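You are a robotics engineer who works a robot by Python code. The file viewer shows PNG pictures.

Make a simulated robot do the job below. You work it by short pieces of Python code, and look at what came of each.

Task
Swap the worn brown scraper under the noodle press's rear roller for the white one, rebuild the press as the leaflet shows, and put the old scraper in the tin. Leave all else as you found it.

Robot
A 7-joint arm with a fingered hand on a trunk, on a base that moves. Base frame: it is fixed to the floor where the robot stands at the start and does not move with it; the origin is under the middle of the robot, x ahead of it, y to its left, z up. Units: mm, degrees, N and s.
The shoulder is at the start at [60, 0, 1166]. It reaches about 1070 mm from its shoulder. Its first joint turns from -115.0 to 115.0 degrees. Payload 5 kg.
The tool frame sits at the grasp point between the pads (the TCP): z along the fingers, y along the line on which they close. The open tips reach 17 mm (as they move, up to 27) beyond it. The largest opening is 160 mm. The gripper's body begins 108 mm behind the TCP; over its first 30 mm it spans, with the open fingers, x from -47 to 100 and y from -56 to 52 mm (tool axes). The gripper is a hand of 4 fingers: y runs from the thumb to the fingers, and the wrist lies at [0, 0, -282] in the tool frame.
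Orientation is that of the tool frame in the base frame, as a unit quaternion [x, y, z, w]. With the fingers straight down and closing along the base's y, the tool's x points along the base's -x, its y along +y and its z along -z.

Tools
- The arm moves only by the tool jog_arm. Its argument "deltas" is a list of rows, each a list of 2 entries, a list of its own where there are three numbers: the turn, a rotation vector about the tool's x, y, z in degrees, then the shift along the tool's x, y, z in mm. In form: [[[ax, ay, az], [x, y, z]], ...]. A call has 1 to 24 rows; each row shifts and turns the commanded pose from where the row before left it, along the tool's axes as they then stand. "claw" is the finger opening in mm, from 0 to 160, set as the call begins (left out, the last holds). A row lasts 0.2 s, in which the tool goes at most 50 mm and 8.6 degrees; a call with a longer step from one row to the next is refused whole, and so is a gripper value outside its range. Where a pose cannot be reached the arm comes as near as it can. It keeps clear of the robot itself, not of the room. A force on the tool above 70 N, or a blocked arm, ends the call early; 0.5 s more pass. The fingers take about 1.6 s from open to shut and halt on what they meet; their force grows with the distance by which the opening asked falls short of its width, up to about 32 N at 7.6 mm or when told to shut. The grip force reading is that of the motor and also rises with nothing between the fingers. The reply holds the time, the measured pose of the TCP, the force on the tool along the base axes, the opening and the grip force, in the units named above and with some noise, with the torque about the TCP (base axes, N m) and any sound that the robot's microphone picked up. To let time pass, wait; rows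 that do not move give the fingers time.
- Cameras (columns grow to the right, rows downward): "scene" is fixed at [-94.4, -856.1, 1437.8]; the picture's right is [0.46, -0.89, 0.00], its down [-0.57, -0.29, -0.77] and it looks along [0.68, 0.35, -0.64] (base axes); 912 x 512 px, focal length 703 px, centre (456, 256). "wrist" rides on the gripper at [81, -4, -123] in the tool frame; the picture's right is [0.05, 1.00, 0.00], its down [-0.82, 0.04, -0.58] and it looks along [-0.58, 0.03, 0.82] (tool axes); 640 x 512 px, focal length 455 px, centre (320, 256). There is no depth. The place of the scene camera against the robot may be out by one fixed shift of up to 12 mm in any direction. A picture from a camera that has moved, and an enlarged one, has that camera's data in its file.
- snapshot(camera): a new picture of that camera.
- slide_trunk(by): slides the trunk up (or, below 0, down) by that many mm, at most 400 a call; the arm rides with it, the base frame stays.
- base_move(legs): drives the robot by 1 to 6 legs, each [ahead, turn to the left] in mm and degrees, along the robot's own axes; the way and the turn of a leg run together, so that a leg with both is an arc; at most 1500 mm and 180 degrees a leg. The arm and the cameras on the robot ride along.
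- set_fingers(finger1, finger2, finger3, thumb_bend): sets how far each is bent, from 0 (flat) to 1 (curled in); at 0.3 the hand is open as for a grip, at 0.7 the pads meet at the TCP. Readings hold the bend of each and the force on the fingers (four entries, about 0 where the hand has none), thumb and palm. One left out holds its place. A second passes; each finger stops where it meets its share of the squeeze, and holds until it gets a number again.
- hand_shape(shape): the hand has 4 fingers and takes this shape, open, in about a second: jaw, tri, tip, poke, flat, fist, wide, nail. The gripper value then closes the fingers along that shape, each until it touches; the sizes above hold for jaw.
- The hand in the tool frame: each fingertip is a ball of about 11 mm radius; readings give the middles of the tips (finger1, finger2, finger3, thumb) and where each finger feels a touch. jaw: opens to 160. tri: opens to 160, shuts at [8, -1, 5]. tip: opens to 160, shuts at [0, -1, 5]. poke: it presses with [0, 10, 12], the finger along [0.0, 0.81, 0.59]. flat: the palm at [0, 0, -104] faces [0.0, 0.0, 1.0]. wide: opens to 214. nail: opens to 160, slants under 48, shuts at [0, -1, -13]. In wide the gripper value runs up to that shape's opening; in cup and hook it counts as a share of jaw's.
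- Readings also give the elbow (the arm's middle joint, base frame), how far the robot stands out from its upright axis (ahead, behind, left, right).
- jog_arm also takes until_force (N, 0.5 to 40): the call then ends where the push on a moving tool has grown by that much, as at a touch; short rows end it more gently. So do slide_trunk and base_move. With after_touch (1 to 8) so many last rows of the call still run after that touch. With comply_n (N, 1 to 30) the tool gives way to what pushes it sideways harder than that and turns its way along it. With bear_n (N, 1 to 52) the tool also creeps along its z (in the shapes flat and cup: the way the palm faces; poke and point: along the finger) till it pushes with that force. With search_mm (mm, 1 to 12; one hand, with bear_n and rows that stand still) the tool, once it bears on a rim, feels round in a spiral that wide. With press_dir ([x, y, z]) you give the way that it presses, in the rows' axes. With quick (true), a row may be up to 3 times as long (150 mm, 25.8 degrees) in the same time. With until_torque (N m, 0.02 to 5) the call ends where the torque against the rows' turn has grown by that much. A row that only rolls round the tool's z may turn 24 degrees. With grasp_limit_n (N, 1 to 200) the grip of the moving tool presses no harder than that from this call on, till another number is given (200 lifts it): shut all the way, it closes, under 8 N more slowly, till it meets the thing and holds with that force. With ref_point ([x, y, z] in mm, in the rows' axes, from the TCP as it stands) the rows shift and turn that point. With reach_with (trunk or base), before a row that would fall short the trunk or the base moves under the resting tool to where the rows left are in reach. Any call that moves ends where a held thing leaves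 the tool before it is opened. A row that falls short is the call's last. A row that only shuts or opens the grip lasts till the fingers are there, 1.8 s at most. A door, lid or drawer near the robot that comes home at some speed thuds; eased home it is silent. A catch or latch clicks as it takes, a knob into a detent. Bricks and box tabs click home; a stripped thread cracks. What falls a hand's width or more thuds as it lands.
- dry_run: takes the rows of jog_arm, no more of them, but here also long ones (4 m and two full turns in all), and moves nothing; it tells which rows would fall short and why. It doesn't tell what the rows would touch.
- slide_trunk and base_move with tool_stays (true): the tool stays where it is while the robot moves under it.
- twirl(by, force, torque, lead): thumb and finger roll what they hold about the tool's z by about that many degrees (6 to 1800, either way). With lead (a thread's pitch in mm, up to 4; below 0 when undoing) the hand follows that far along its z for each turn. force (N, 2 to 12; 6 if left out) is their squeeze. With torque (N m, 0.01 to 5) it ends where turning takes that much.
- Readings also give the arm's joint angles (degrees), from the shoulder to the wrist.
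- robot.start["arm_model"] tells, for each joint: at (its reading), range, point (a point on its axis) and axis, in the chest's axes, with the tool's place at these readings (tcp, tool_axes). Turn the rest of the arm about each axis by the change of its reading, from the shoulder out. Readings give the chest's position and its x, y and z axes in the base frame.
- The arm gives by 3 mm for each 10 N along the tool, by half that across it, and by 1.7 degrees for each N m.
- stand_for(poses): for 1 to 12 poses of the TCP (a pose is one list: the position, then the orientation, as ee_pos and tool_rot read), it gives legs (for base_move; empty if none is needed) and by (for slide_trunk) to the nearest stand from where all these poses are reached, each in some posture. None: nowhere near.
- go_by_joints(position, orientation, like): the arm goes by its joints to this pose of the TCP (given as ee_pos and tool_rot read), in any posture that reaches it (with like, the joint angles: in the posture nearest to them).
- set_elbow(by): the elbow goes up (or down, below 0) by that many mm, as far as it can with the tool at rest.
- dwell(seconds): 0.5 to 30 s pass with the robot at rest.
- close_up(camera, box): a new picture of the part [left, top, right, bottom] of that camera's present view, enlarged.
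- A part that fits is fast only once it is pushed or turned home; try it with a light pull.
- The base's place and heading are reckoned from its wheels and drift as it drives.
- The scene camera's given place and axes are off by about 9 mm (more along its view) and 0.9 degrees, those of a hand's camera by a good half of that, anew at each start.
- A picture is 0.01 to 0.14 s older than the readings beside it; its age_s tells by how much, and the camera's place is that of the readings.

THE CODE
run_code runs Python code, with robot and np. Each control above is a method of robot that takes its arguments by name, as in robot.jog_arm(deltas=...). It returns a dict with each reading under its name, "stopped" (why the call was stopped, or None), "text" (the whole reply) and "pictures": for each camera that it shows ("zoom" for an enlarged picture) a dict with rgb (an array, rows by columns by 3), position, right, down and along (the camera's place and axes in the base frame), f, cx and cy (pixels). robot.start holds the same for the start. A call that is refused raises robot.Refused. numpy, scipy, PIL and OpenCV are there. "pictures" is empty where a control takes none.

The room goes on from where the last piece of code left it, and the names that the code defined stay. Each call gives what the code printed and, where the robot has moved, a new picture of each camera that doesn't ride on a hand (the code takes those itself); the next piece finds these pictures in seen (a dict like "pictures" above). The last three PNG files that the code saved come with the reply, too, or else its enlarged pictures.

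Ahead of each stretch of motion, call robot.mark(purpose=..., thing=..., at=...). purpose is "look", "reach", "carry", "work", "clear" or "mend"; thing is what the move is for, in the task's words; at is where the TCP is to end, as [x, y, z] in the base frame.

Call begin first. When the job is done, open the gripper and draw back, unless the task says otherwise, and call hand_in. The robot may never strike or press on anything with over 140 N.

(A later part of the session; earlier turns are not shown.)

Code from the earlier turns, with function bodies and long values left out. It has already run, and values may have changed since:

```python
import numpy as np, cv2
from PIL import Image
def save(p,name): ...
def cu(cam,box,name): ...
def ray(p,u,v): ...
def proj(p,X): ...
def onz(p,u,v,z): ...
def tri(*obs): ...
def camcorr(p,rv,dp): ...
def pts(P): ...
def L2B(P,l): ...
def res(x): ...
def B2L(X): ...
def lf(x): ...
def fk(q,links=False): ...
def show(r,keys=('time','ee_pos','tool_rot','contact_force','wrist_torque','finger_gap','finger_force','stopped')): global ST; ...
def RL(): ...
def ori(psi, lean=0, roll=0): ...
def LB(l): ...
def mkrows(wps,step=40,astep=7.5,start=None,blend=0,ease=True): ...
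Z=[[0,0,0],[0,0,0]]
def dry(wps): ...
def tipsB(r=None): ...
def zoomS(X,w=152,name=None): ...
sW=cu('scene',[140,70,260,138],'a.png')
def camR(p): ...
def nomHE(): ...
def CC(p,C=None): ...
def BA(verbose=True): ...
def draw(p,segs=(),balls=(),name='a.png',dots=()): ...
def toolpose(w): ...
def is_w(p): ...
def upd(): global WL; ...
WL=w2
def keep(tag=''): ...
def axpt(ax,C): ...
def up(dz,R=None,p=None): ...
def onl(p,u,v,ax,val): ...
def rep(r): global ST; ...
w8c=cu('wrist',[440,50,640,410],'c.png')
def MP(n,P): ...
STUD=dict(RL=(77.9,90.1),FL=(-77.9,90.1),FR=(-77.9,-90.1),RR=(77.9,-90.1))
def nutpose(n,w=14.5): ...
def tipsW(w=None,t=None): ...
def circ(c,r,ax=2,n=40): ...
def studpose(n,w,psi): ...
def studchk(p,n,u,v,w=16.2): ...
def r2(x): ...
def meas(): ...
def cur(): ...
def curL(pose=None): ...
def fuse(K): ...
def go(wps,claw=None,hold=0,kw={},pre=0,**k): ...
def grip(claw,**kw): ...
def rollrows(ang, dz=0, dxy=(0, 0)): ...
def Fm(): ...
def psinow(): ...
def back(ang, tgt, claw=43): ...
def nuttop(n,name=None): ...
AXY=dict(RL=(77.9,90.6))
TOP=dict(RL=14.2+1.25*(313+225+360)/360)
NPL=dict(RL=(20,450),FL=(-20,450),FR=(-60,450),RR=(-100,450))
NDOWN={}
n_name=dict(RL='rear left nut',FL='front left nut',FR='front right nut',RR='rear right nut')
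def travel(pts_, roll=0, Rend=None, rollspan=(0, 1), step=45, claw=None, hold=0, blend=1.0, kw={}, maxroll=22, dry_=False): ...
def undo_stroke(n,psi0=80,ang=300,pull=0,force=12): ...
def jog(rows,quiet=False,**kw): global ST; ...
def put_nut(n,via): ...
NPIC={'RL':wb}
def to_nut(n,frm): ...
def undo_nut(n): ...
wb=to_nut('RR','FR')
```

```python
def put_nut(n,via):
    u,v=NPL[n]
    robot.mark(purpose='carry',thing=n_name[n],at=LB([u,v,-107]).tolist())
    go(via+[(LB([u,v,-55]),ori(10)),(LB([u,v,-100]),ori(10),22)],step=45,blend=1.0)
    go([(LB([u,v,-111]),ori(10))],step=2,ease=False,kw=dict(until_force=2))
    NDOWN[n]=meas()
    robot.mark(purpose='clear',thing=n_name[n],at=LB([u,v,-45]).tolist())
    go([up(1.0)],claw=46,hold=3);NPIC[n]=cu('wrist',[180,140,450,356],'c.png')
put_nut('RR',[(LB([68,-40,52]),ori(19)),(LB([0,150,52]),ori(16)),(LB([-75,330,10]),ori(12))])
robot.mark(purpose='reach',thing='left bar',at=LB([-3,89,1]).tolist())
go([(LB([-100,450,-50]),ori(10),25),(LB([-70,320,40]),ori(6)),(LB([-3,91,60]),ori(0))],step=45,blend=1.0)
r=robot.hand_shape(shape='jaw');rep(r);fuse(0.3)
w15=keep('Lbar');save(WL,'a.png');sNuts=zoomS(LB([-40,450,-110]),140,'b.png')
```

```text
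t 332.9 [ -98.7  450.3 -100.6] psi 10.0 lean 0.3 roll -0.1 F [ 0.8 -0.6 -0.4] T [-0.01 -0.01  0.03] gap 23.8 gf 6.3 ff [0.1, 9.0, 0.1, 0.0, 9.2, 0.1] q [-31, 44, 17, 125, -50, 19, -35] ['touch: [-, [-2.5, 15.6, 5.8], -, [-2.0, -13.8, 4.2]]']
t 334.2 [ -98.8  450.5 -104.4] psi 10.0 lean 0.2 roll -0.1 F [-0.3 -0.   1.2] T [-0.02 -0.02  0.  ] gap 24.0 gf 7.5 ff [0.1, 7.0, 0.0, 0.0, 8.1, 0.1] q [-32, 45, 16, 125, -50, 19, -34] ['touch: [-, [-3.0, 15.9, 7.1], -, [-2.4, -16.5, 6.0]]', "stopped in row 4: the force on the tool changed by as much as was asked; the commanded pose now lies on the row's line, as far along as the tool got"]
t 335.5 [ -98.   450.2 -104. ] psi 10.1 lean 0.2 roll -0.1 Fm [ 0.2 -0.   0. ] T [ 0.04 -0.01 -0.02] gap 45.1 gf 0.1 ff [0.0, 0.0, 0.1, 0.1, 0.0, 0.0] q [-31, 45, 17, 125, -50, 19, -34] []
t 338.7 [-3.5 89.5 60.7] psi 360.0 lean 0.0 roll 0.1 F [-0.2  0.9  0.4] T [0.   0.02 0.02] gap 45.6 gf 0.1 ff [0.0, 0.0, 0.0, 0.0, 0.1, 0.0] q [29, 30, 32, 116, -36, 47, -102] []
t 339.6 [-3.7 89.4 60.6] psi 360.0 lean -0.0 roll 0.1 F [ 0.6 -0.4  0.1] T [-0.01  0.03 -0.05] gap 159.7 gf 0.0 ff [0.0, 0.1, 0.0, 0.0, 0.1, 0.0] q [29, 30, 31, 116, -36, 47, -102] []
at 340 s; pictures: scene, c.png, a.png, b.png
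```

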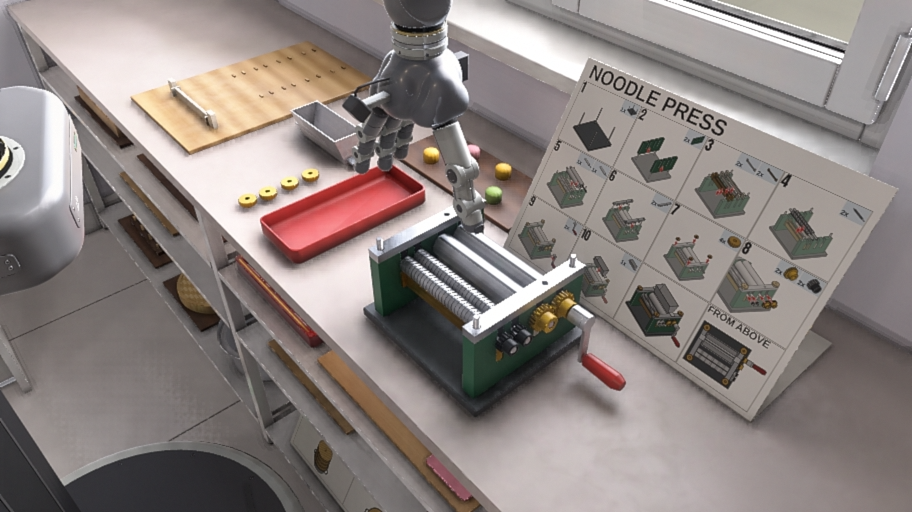

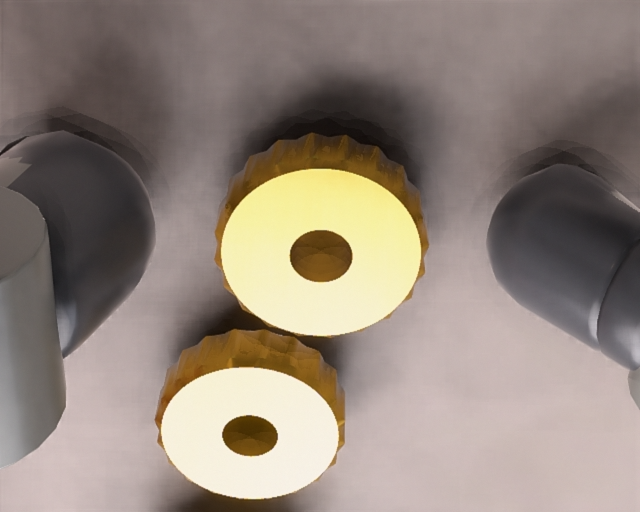

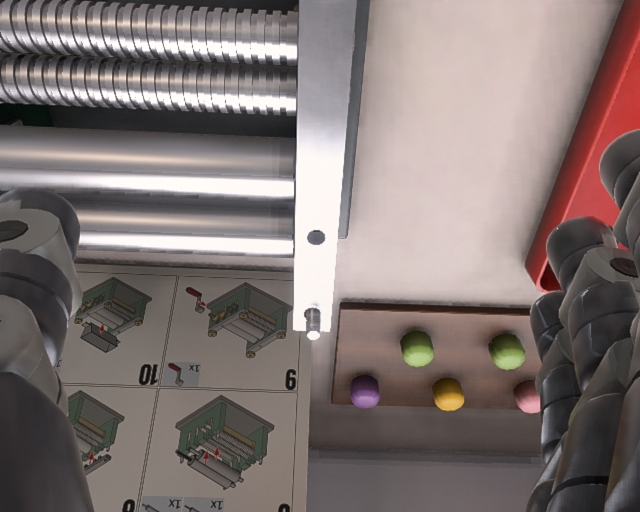

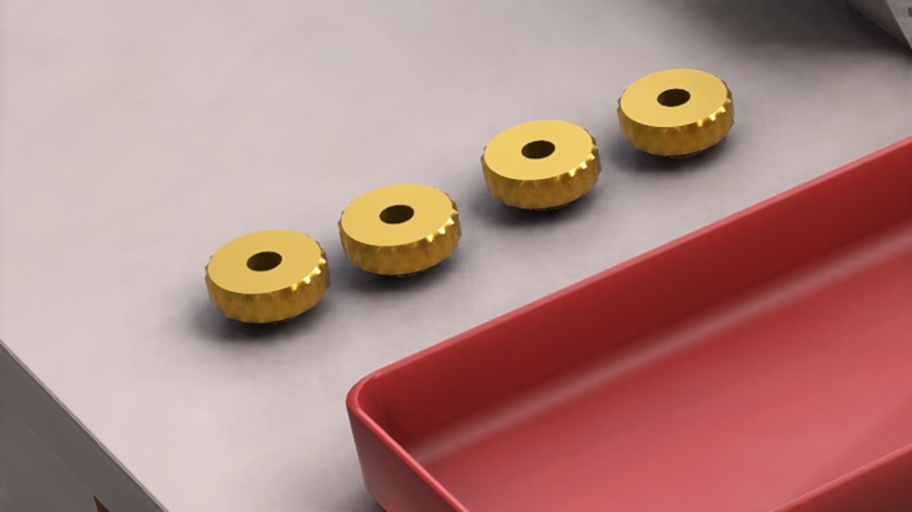

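```python
go([(LB([-3,91.5,25]),ori(0),7),(LB([-3,91.5,1.5]),ori(0),10)],claw=40,hold=3)
w16=keep('Lbar2');save(WL,'a.png');s16=zoomS(LB([-3,90,0]),170,'b.png')
```

```text
t 342.5 [-4.2 91.9  1.5] psi 360.0 lean -0.0 roll 0.1 Fm [-0.1  0.  -0.2] T [-0.01 -0.    0.  ] gap 38.2 gf 0.0 ff [0.0, 0.0, 0.0, 0.0, 0.0, 0.0] q [25, 36, 27, 117, -39, 39, -95] []
at 342 s; pictures: scene, a.png, b.png
```

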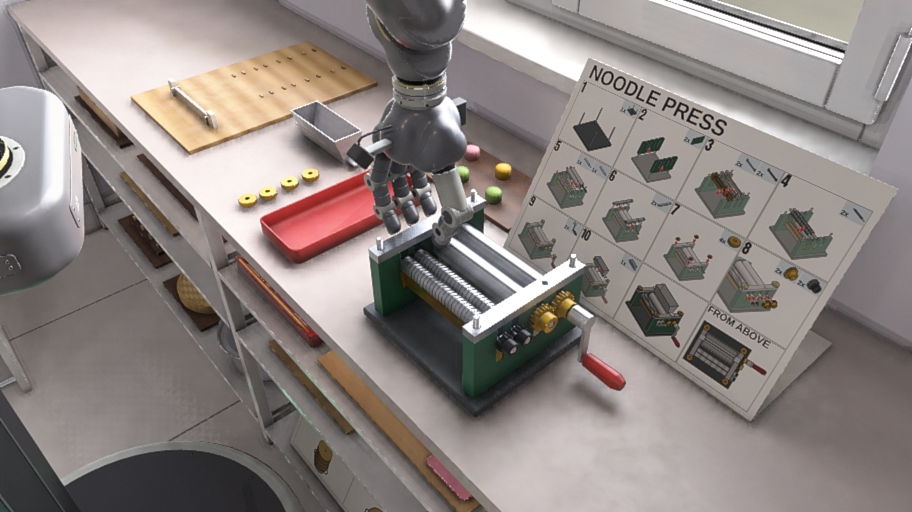

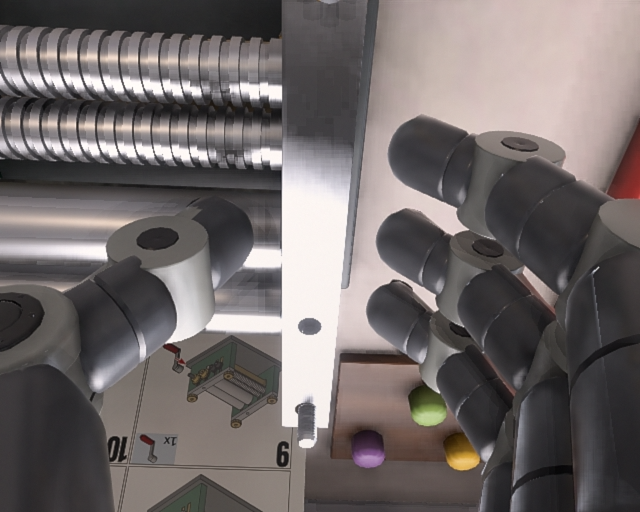

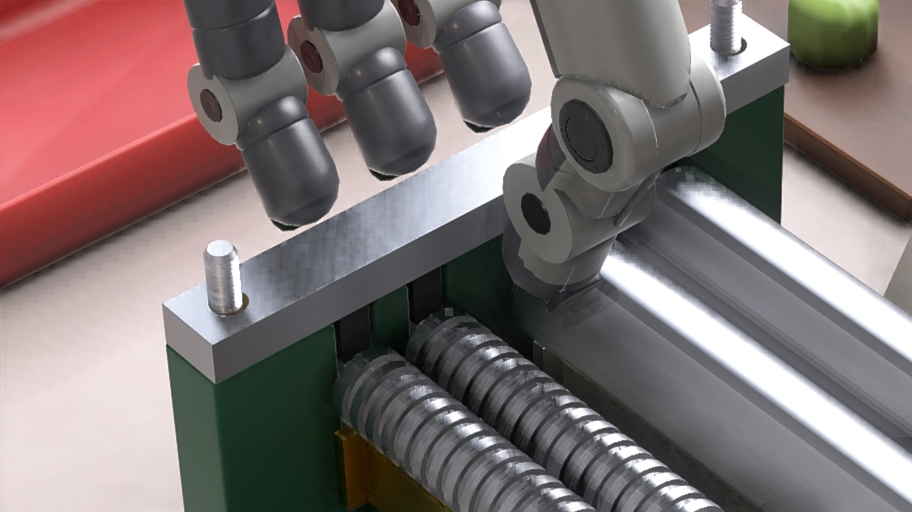

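```python
go([up(-1.5)],claw=0,kw=dict(grasp_limit_n=18))
grip(0,grasp_limit_n=18);print(ST['fingertips'])
BARG={'L':meas()};w17=keep('Lbargrip');s17=zoomS(LB([-3,90,0]),170)
robot.mark(purpose='carry',thing='left bar',at=LB([-3,187,-96]).tolist())
r=go([up(36)],step=5,hold=2,kw=dict(until_force=9))
w18=keep('Lbarup');save(WL,'a.png');s18=zoomS(LB([-3,90,10]),170,'b.png')
```

```text
t 343.2 [-5.1 90.8  0.4] psi 359.9 lean 0.0 roll 0.1 F [-0.5  0.3  0.6] T [-0.01 -0.04  0.  ] gap 21.5 gf 0.1 ff [0.0, 0.0, 0.0, 0.0, 0.1, 0.0] q [25, 36, 27, 117, -39, 39, -95] []
t 344.0 [-5.1 91.1  0. ] psi 359.9 lean 0.1 roll 0.1 Fm [-0.1  1.5  0.3] T [ 0.03  0.01 -0.01] gap 16.3 gf 18.0 ff [6.1, 5.4, 5.3, 0.0, 15.7, 0.0] q [25, 36, 27, 117, -39, 39, -95] ['touch: [[30.3, 9.6, 5.8], [-0.5, 9.5, 6.5], [-29.1, 9.5, 5.9], [-0.2, -11.4, 4.3]]']
[[29.8, 16.8, 7.3], [-0.4, 17.7, 6.1], [-29.7, 17.4, 6.6], [0.0, -20.0, 2.5]]
t 346.3 [-4.5 90.6 35.5] psi 359.9 lean -0.0 roll 0.1 Fm [ 0.1  0.1 -0.9] T [-0.01 -0.03  0.  ] gap 16.0 gf 18.0 ff [5.9, 5.3, 5.3, 0.0, 16.4, 0.1] q [27, 32, 30, 116, -37, 44, -99] ['touch: [[30.1, 9.2, 6.0], [-0.1, 9.3, 5.2], [-30.3, 9.3, 5.7], [0.0, -11.2, 4.6]]']
at 346 s; pictures: scene, a.png, b.png
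```

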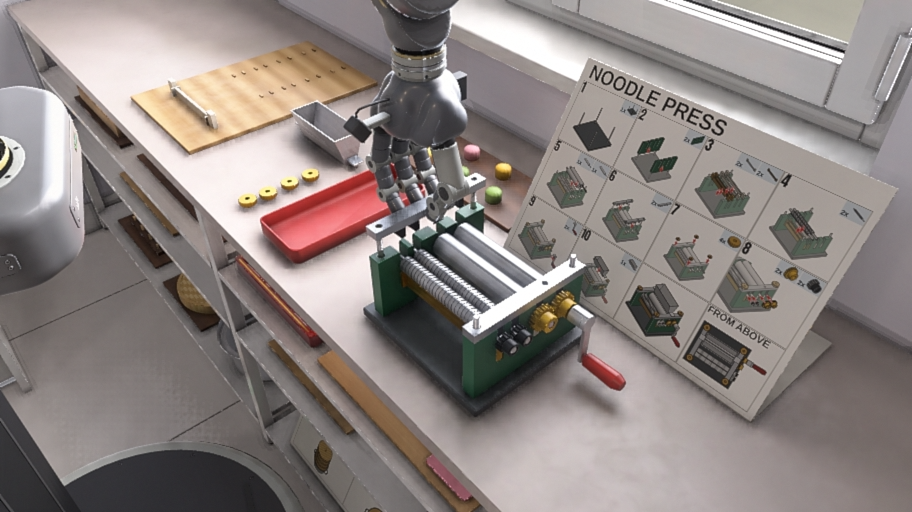

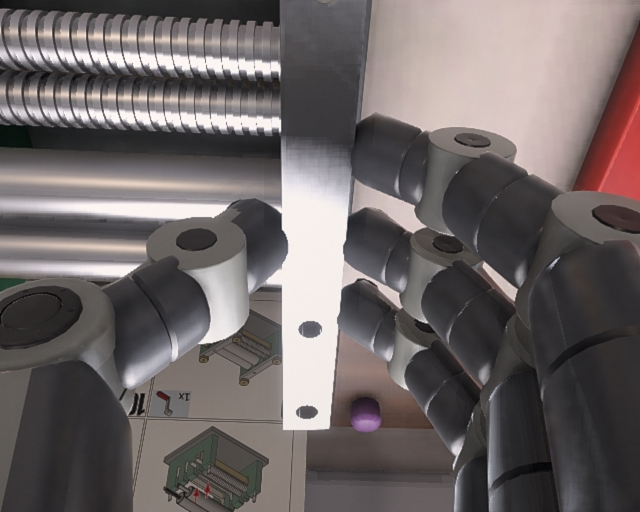

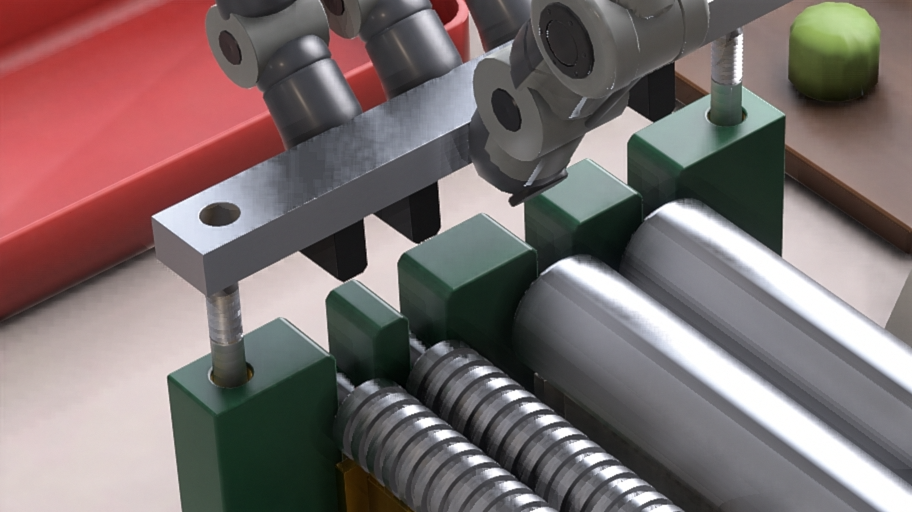

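```python
def toolpt(p,w,u,v,ax,val):
    o,d=ray(CC(p),u,v);pT,RT=toolpose(w);o=RT.inv().apply(o-pT);d=RT.inv().apply(d);return o+d*(val-o[ax])/d[ax]
print('thumb DIP',toolpt(w18,w18,196,239,0,14.5),'PIP',toolpt(w18,w18,30,318,0,17),'f DIP',toolpt(w18,w18,472,140,0,42),'PIP',toolpt(w18,w18,620,217,0,42.5))
print('gap38 thumb DIP',toolpt(w16,w16,158,238,0,14.5),'f DIP',toolpt(w16,w16,520,144,0,42))
print('tongue',onl(s18,367,270,1,82),onl(s18,338,282,1,82))
RB=cur()[1]
go([(LB([-4,187,38]),RB),(LB([-4,187,-88]),RB,35)],step=40,blend=0.8)
go([(LB([-4,187,-104]),RB)],step=2,ease=False,kw=dict(until_force=2.5))
BARD={'L':meas()};w19=keep('Lbardown')
robot.mark(purpose='clear',thing='left bar',at=LB([-4,187,50]).tolist())
grip(40);w20=keep('Lbaropen');save(WL,'a.png');zoomS(LB([-4,187,-100]),200,'b.png')
```

```text
thumb DIP [ 14.5  -31.68 -20.49] PIP [ 17.   -55.39 -54.43] f DIP [ 42.    35.19 -13.98] PIP [ 42.5   51.27 -49.98]
gap38 thumb DIP [ 14.5  -41.31 -20.83] f DIP [ 42.    46.39 -15.04]
tongue [-42.76  82.     5.45] [-51.25  82.     6.32]
t 348.2 [ -4.1 186.6 -89.6] psi 359.9 lean 0.0 roll 0.1 F [-0.2  0.  -0.7] T [-0.02  0.01 -0.02] gap 16.0 gf 17.8 ff [5.9, 5.2, 5.7, 0.0, 16.9, 0.0] q [7, 45, 19, 118, -44, 26, -72] ['touch: [[29.4, 8.9, 6.6], [-0.1, 8.6, 5.8], [-29.9, 9.1, 6.1], [0.2, -11.0, 4.2]]']
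t 349.6 [ -3.9 187.9 -95.3] psi 359.9 lean 0.0 roll 0.1 F [-0.6  0.2 -0.7] T [-0.03  0.02  0.01] gap 16.3 gf 18.0 ff [6.2, 5.4, 6.1, 0.0, 17.8, 0.0] q [7, 46, 18, 118, -44, 25, -71] ['touch: [[30.4, 9.1, 6.2], [-0.4, 8.9, 5.9], [-30.1, 8.2, 6.4], [0.1, -10.9, 3.3]]', "stopped in row 5: the force on the tool changed by as much as was asked; the commanded pose now lies on the row's line, as far along as the tool got"]
t 350.8 [ -3.9 188.  -95. ] psi 359.9 lean -0.0 roll 0.1 Fm [ 0.1 -0.2 -0.2] T [-0.04 -0.02  0.03] gap 38.3 gf 0.0 ff [0.0, 0.0, 0.0, 0.0, 0.0, 0.1] q [7, 46, 18, 118, -44, 25, -71] []
at 351 s; pictures: scene, a.png, b.png
```

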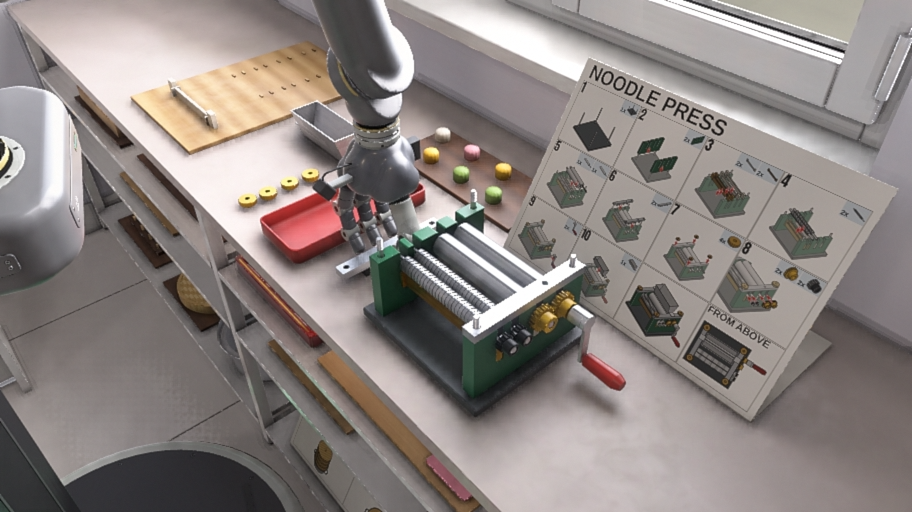

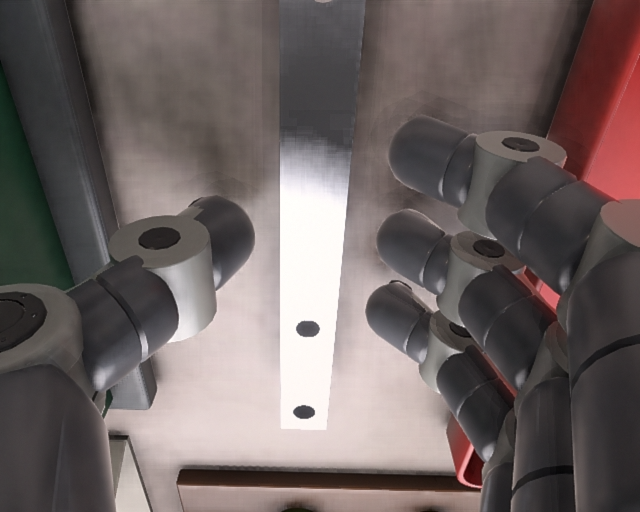

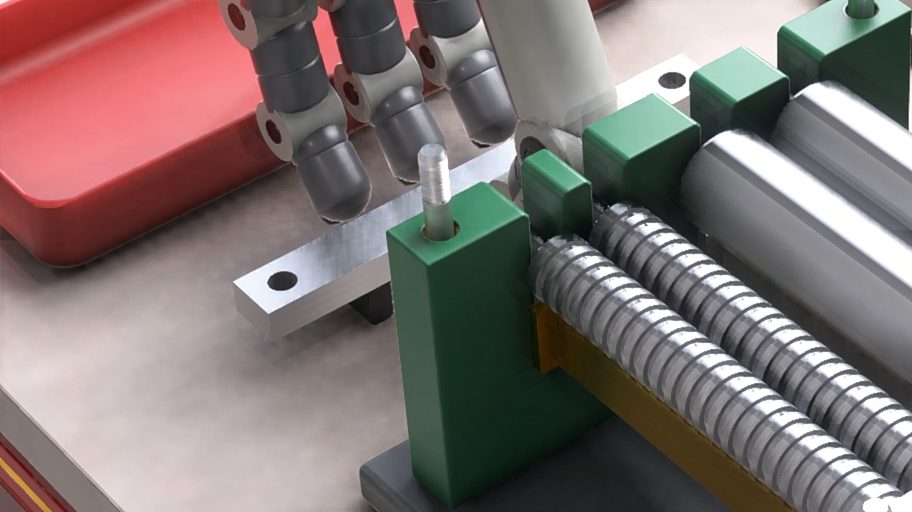

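```python
robot.mark(purpose='reach',thing='right bar',at=LB([-3,-91.5,0]).tolist())
travel([(-4,188,40,35),(-4,130,62),(-3,-91.5,60),(-3,-91.5,26,15)],roll=-180,Rend=ori(180),rollspan=(1,3),claw=40,maxroll=18,kw=dict(quick=True),hold=3)
w21=keep('Rbar0');save(WL,'a.png');s21=zoomS(LB([0,90,-30]),170,'b.png')
```

```text
t 355.1 [ -4.5 -93.   27.6] psi 179.9 lean -0.1 roll 0.1 Fm [-0.1 -0.2  0.1] T [ 0.01 -0.03 -0.02] gap 38.7 gf 0.1 ff [0.0, 0.0, 0.0, 0.0, 0.1, 0.1] q [11, 39, -12, 100, -2, 49, 32] []
at 355 s; pictures: scene, a.png, b.png
```

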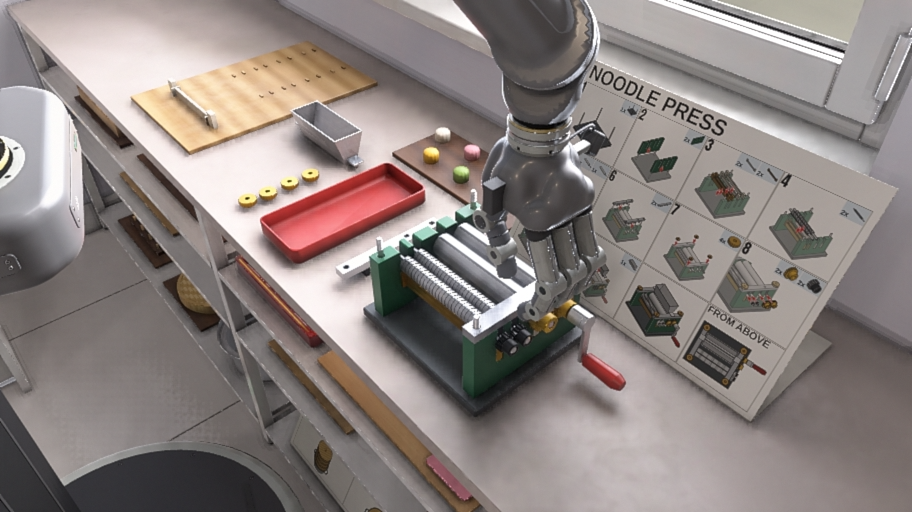

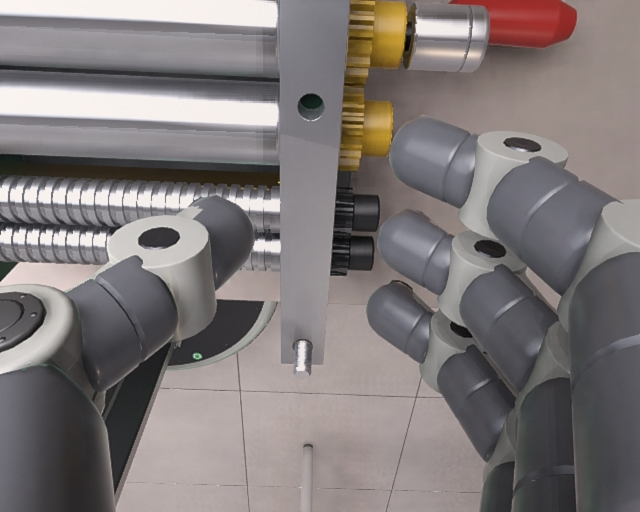

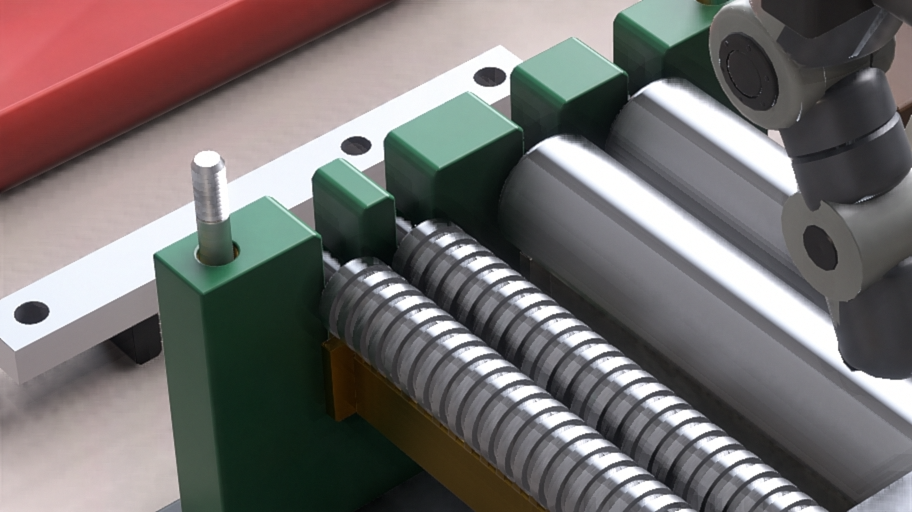

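```python
w21a=cu('wrist',[260,0,600,272],'c.png')
go([(LB([-2.7,-91.2,1.5]),ori(180))],step=8,hold=3)
grip(0,grasp_limit_n=18);print(ST['fingertips'])
BARG['R']=meas();w22=keep('Rbargrip');s22=zoomS(LB([-3,-90,0]),170)
robot.mark(purpose='carry',thing='right bar',at=LB([-3,-290,-94]).tolist())
r=go([up(36)],step=5,hold=2,kw=dict(until_force=9))
w23=keep('Rbarup');save(WL,'a.png');s23=zoomS(LB([-3,-90,10]),200,'b.png')
```

```text
t 356.8 [ -4.  -91.3   2.6] psi 179.9 lean -0.0 roll 0.1 Fm [-0.3  0.  -0.1] T [-0.03 -0.03  0.03] gap 38.7 gf 0.2 ff [0.0, 0.1, 0.0, 0.0, 0.0, 0.1] q [11, 42, -11, 100, 0, 46, 32] []
t 358.4 [ -4.  -90.8   2.4] psi 179.9 lean -0.0 roll 0.1 Fm [-0.1  0.5  0. ] T [-0.02  0.02 -0.03] gap 15.5 gf 18.3 ff [5.7, 5.0, 4.8, 0.1, 17.2, 0.1] q [11, 42, -11, 100, 0, 46, 32] ['touch: [[29.8, 9.2, 6.3], [0.8, 9.1, 6.1], [-30.6, 10.2, 6.0], [-0.2, -11.0, 4.2]]']
[[29.6, 17.5, 7.2], [-0.1, 17.8, 6.2], [-31.5, 18.0, 5.7], [-0.4, -19.5, 3.8]]
t 360.8 [ -3.  -92.   38.6] psi 179.9 lean -0.1 roll 0.1 Fm [-0.4 -0.2 -1.3] T [ 0.    0.02 -0.06] gap 15.5 gf 17.8 ff [6.0, 5.4, 5.7, 0.0, 17.1, 0.1] q [10, 38, -12, 99, -2, 51, 32] ['touch: [[29.6, 8.2, 5.6], [-0.1, 9.1, 5.3], [-30.4, 10.0, 6.2], [-0.2, -9.6, 3.6]]']
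at 361 s; pictures: scene, c.png, a.png, b.png
```

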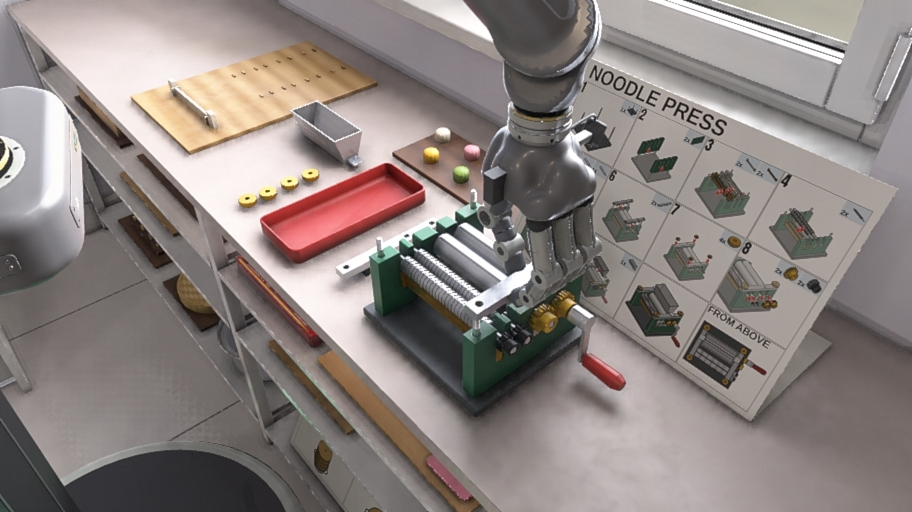

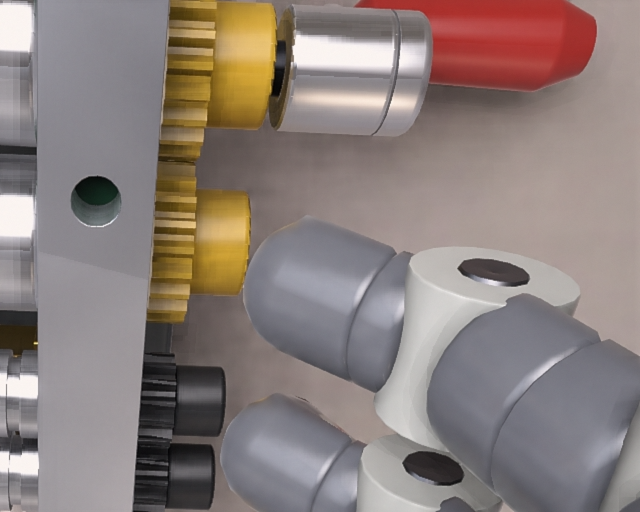

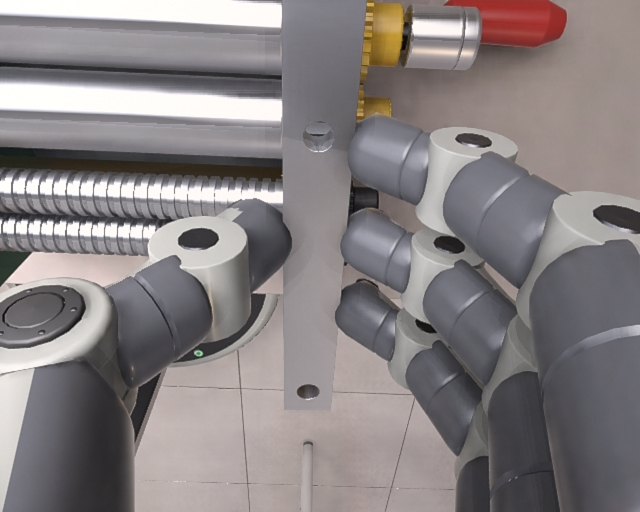

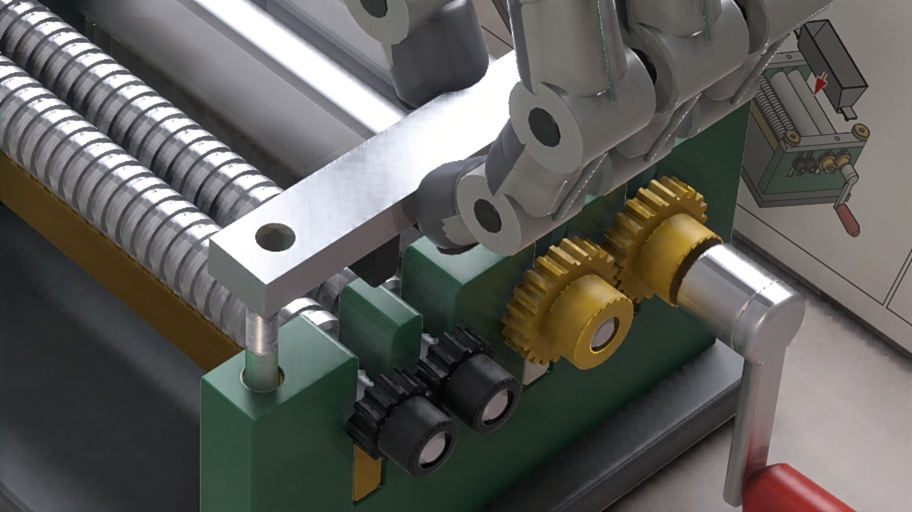

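```python
RB=cur()[1]
go([(LB([-3,-200,40]),RB),(LB([-3,-300,10]),RB),(LB([-3,-300,-86]),RB,35)],step=40,blend=0.8)
s24=zoomS(LB([-3,-300,-100]),260,'c.png')
go([(LB([-3,-300,-100]),RB)],step=2,ease=False,kw=dict(until_force=2.5))
BARD['R']=meas();w24=keep('Rbardown');save(WL,'a.png');zoomS(LB([-3,-300,-100]),260,'b.png')
```

```text
t 363.3 [  -2.7 -301.3  -84.7] psi 180.0 lean -0.0 roll 0.1 F [-0.2 -0.4 -1.6] T [-0.03  0.01  0.  ] gap 15.5 gf 18.2 ff [5.5, 5.8, 5.4, 0.0, 16.9, 0.1] q [28, 69, -11, 59, -4, 62, 16] ['touch: [[29.8, 8.9, 5.9], [0.6, 9.5, 6.6], [-29.6, 9.4, 5.9], [-0.1, -11.5, 4.3]]']
t 365.0 [  -2.7 -301.3  -92.8] psi 180.0 lean -0.1 roll 0.1 F [0.1 0.2 0.7] T [-0.    0.01 -0.03] gap 15.5 gf 18.0 ff [5.4, 6.4, 5.3, 0.1, 17.2, 0.0] q [28, 70, -11, 58, -4, 62, 16] ['touch: [[29.5, 9.4, 6.0], [-0.1, 9.2, 6.0], [-30.7, 9.2, 6.1], [0.0, -10.9, 3.6]]', "stopped in row 6: the force on the tool changed by as much as was asked; the commanded pose now lies on the row's line, as far along as the tool got"]
at 365 s; pictures: scene, c.png, a.png, b.png
```

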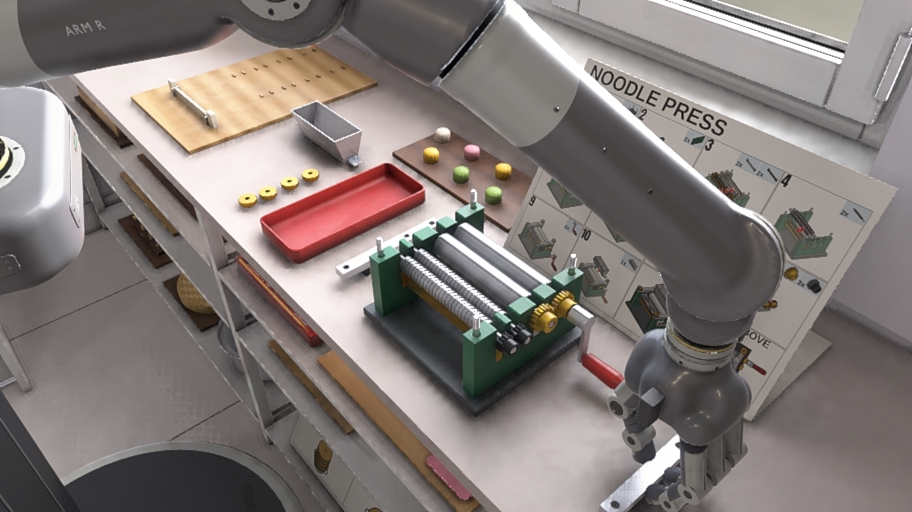

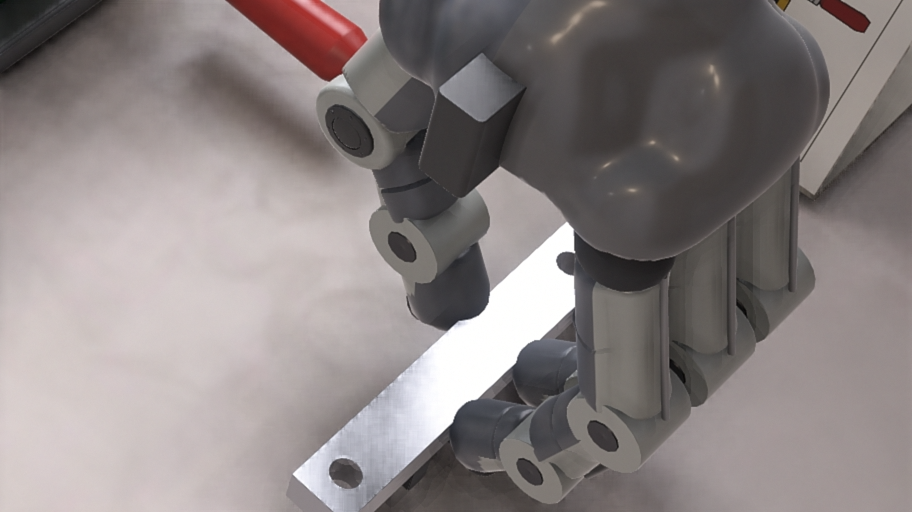

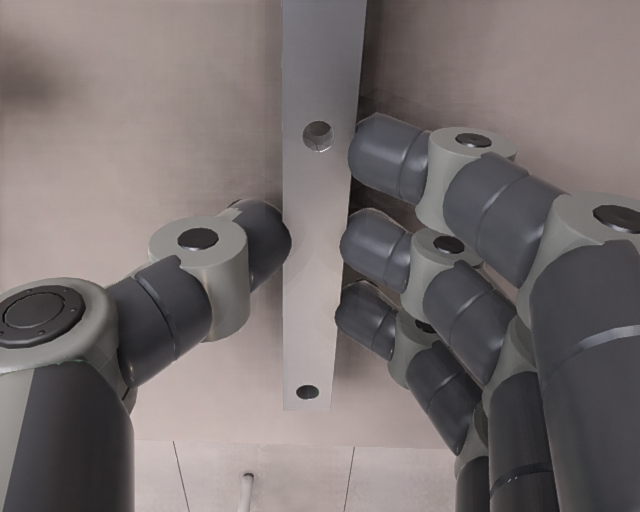

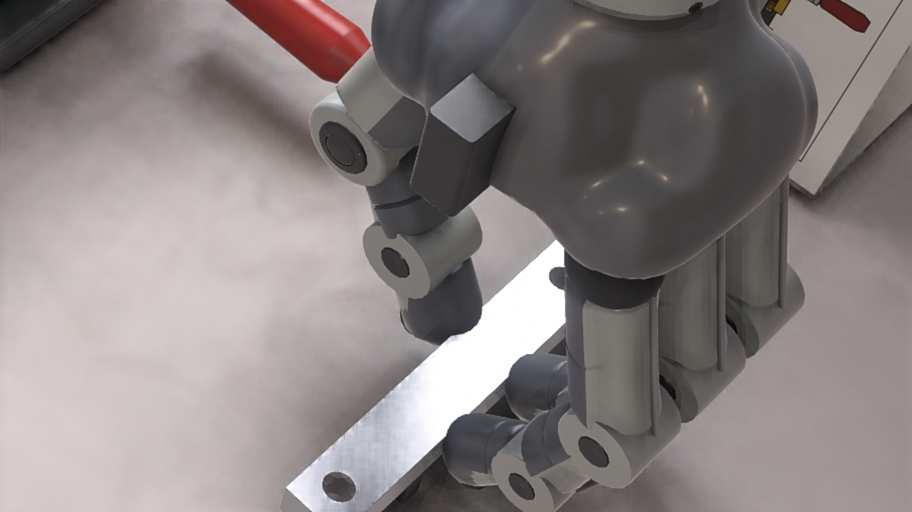

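```python
robot.mark(purpose='clear',thing='right bar',at=LB([-3,-300,-30]).tolist())
grip(40);w25=keep('Rbaropen')
s25a=cu('scene',[478,250,630,335],'a.png');s25b=cu('scene',[365,190,517,275],'b.png');s25c=cu('scene',[490,290,642,400],'c.png')
```

```text
t 366.2 [  -2.7 -301.2  -92.8] psi 180.0 lean -0.1 roll 0.1 Fm [0.2 0.2 0.1] T [0.01 0.   0.01] gap 38.8 gf 0.1 ff [0.0, 0.0, 0.1, 0.0, 0.0, 0.0] q [28, 70, -11, 58, -4, 62, 16] []
at 366 s; pictures: scene, a.png, b.png, c.png
```

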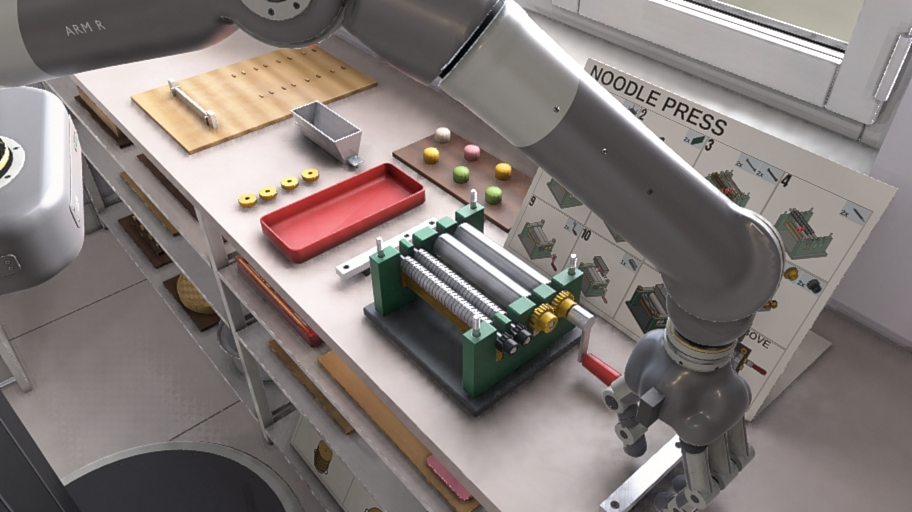

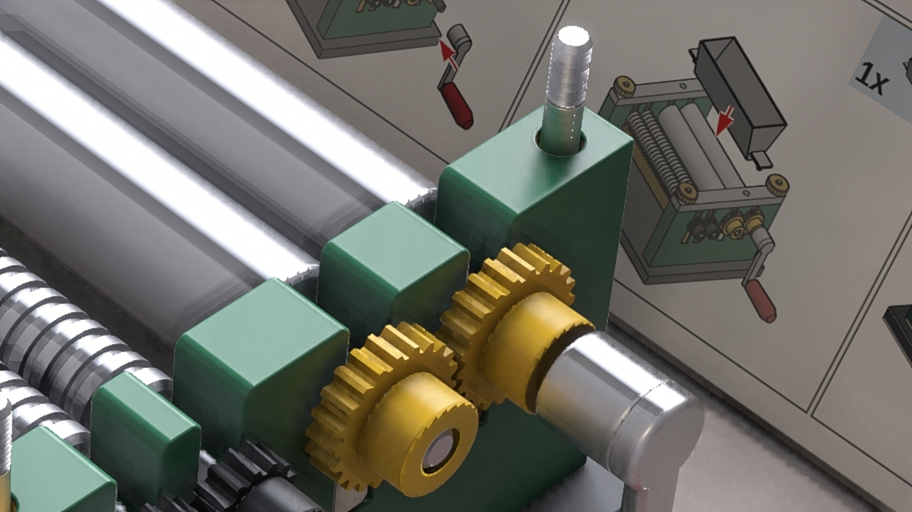

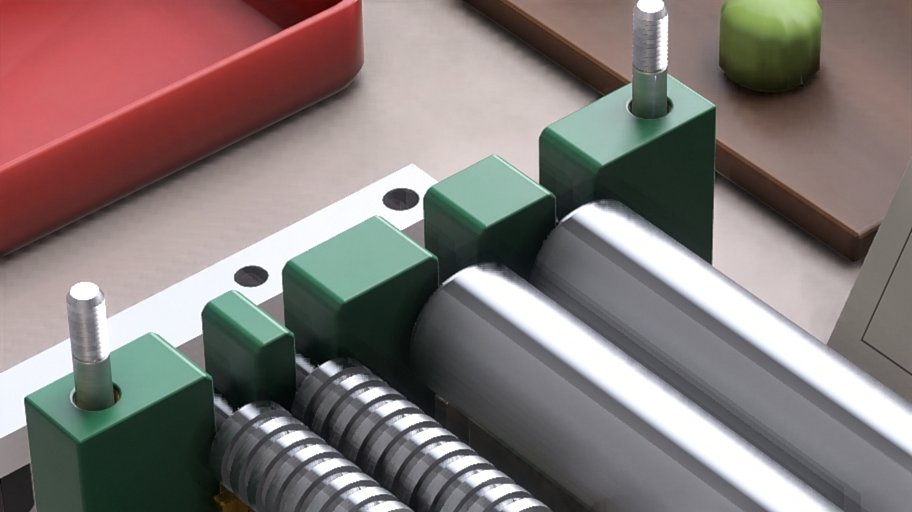

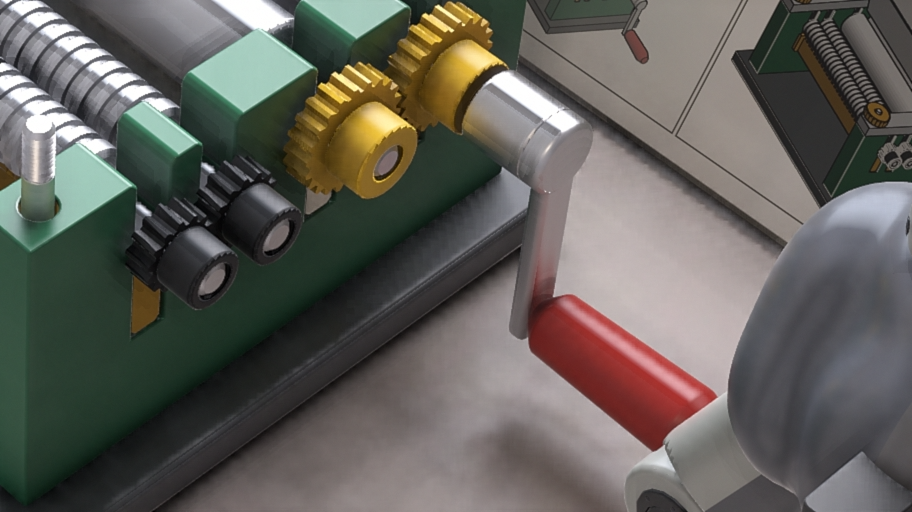

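```python
for nm,p,uv in [('R s4 rear out',s25a,(518,211)),('R s4 rear in',s25a,(440,167)),('R s4 front out',s25a,(468,249)),('R s4 front in',s25a,(392,201)),('R s3 rear out',s25a,(398,291)),('R s3 rear in',s25a,(323,242)),('R s3 front out',s25a,(347,327)),('R s3 front in',s25a,(273,278)),('R s2 rear out',s25a,(250,386)),('R rear corner',s25a,(634,140)),
 ('L s4 rear in',s25b,(602,163)),('L s4 rear out',s25b,(543,130)),('L s4 front in',s25b,(553,193)),('L s4 front out',s25b,(494,155)),('L s3 rear in',s25b,(486,223)),('L s3 front in',s25b,(437,255)),('L s1 front in',s25b,(211,376)),('L s1 rear in',s25b,(261,345)),('L s2 front in',s25b,(292,331)),('L s2 rear in',s25b,(345,300))]:
    print(nm,onl(p,*uv,2,-12).round(1))
print('front gear face',onl(s25a,440,451,2,-34),onl(s25a,440,451,0,12.5))
print('small gears',onl(s25c,277,237,2,-34),onl(s25c,213,279,2,-34))
print('crank end',onl(s25c,570,156,0,47.5),'arm bottom',onl(s25c,520,338,0,44))
for nm,uv in [('gear4 inner',(166,20)),('gear4 outer',(214,30)),('hub end',(276,40)),('crank start',(288,40)),('crank end',(432,40))]: print(nm,onl(w21a,*uv,2,-23))
# white scraper
zb=-124+10
for nm,uv in dict(Rbot_fo=(564,443),Rbot_ro=(593,433),Rfl_bot=(511,418),Lfl_bot=(261,202)).items(): print(nm,onl(sW,*uv,2,zb))
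a=onl(sW,564,443,2,zb)
print('R top fo',onl(sW,538,339,1,a[1]),'R top ro',onl(sW,570,327,1,a[1]))
h=onl(sW,538,339,1,a[1])[2]
for nm,uv in dict(Rtop_fi=(502,311),Rtop_ri=(534,298),Ltop_fo=(209,68),Ltop_ro=(241,57),Ltop_fi=(241,93),Ltop_ri=(273,82)).items(): print(nm,onl(sW,*uv,2,h))
b=onl(sW,261,202,2,zb)
print('flange top',onl(sW,243,141,1,b[1]),onl(sW,304,122,1,b[1]),'blade top',onl(sW,268,137,1,b[1]),onl(sW,284,131,1,b[1]),'blade bottom',onl(sW,281,197,1,b[1]))
```

```text
R s4 rear out [ 55.6 -99.1 -12. ]
R s4 rear in [ 53.4 -79.7 -12. ]
R s4 front out [  40.  -100.2  -12. ]
R s4 front in [ 38.8 -80.5 -12. ]
R s3 rear out [ 20.9 -99.4 -12. ]
R s3 rear in [ 19.9 -79.9 -12. ]
R s3 front out [   6.2 -100.   -12. ]
R s3 front in [  5.1 -80.8 -12. ]
R s2 rear out [-19.3 -99.2 -12. ]
R rear corner [  89.1 -100.   -12. ]
L s4 rear in [ 55.2  80.9 -12. ]
L s4 rear out [ 53.3  99.1 -12. ]
L s4 front in [ 39.7  79.8 -12. ]
L s4 front out [ 38.9  99.2 -12. ]
L s3 rear in [ 21.5  81.2 -12. ]
L s3 front in [  6.2  79.6 -12. ]
L s1 front in [-56.   79.1 -12. ]
L s1 rear in [-41.7  80.4 -12. ]
L s2 front in [-33.8  79.7 -12. ]
L s2 rear in [-18.7  80.5 -12. ]
front gear face [  12.33 -121.21  -34.  ] [  12.5  -121.07  -34.22]
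small gears [ -26.5  -120.88  -34.  ] [ -47.95 -120.5   -34.  ]
crank end [  47.5  -150.37  -32.68] arm bottom [  44.   -146.38 -102.1 ]
gear4 inner [  56.69 -100.08  -23.  ]
gear4 outer [  55.54 -108.67  -23.  ]
hub end [  54.49 -119.84  -23.  ]
crank start [  54.6  -121.97  -23.  ]
crank end [  55.83 -147.44  -23.  ]
Rbot_fo [ -31.95  706.86 -114.  ]
Rbot_ro [ -24.16  706.63 -114.  ]
Rfl_bot [ -36.46  727.57 -114.  ]
Lfl_bot [ -35.75  882.34 -114.  ]
R top fo [-31.62 706.86 -84.73] R top ro [-22.99 706.86 -84.53]
Rtop_fi [-32.03 726.28 -84.73]
Rtop_ri [-22.96 727.21 -84.73]
Ltop_fo [-31.89 906.26 -84.73]
Ltop_ro [-22.6  906.82 -84.73]
Ltop_fi [-31.53 886.1  -84.73]
Ltop_ri [-22.32 886.6  -84.73]
flange top [-35.75 882.34 -95.95] [-18.57 882.34 -96.11] blade top [-29.02 882.34 -97.04] [-24.43 882.34 -96.81] blade bottom [ -30.19  882.34 -114.42]
at 366 s; pictures: none, as the robot has not moved
```

```python
LAM=41
RG=np.array([57.1,-33,-24.7])
adir=np.array([np.sin(np.radians(25)),0,np.cos(np.radians(25))])
dry([(LB([-3,-300,-20]),ori(180)),(LB([40,-150,70]),ori(225,15)),(LB(RG+adir*45),ori(270,LAM)),(LB(RG),ori(270,LAM)),(LB(RG+[0,0,50]),ori(270,LAM)),(LB([-62,-33,30]),ori(270,19)),(LB([-62,-33,2]),ori(270,19)),(LB([45,0,-55]),ori(270,38))])
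def cyl(u,w,r,v0,v1):
    return [circ([u,v0,w],r,1),circ([u,v1,w],r,1)]
MODEL=cyl(47,-34,16.5,-78.5,78.5)+cyl(13,-34,16.5,-78.5,78.5)+cyl(-26.5,-34,11,-78.5,78.5)+cyl(-48.5,-34,11,-78.5,78.5)+cyl(47,-34,18.5,-100.3,-108.7)+cyl(-48.5,-34,12.5,-100.3,-108.7)
draw(s25a,MODEL,[],'a.png');draw(s25b,MODEL,[],'b.png');draw(w8c,MODEL,[],'c.png')
```

```text
every row is in reach
fingertips at the last pose, as now bent (base frame): [[566.0, -569.0, 784.0], [555.0, -596.0, 785.0], [543.0, -624.0, 785.0], [511.0, -578.0, 824.0]]
at 366 s; pictures: scene, a.png, b.png, c.png
```

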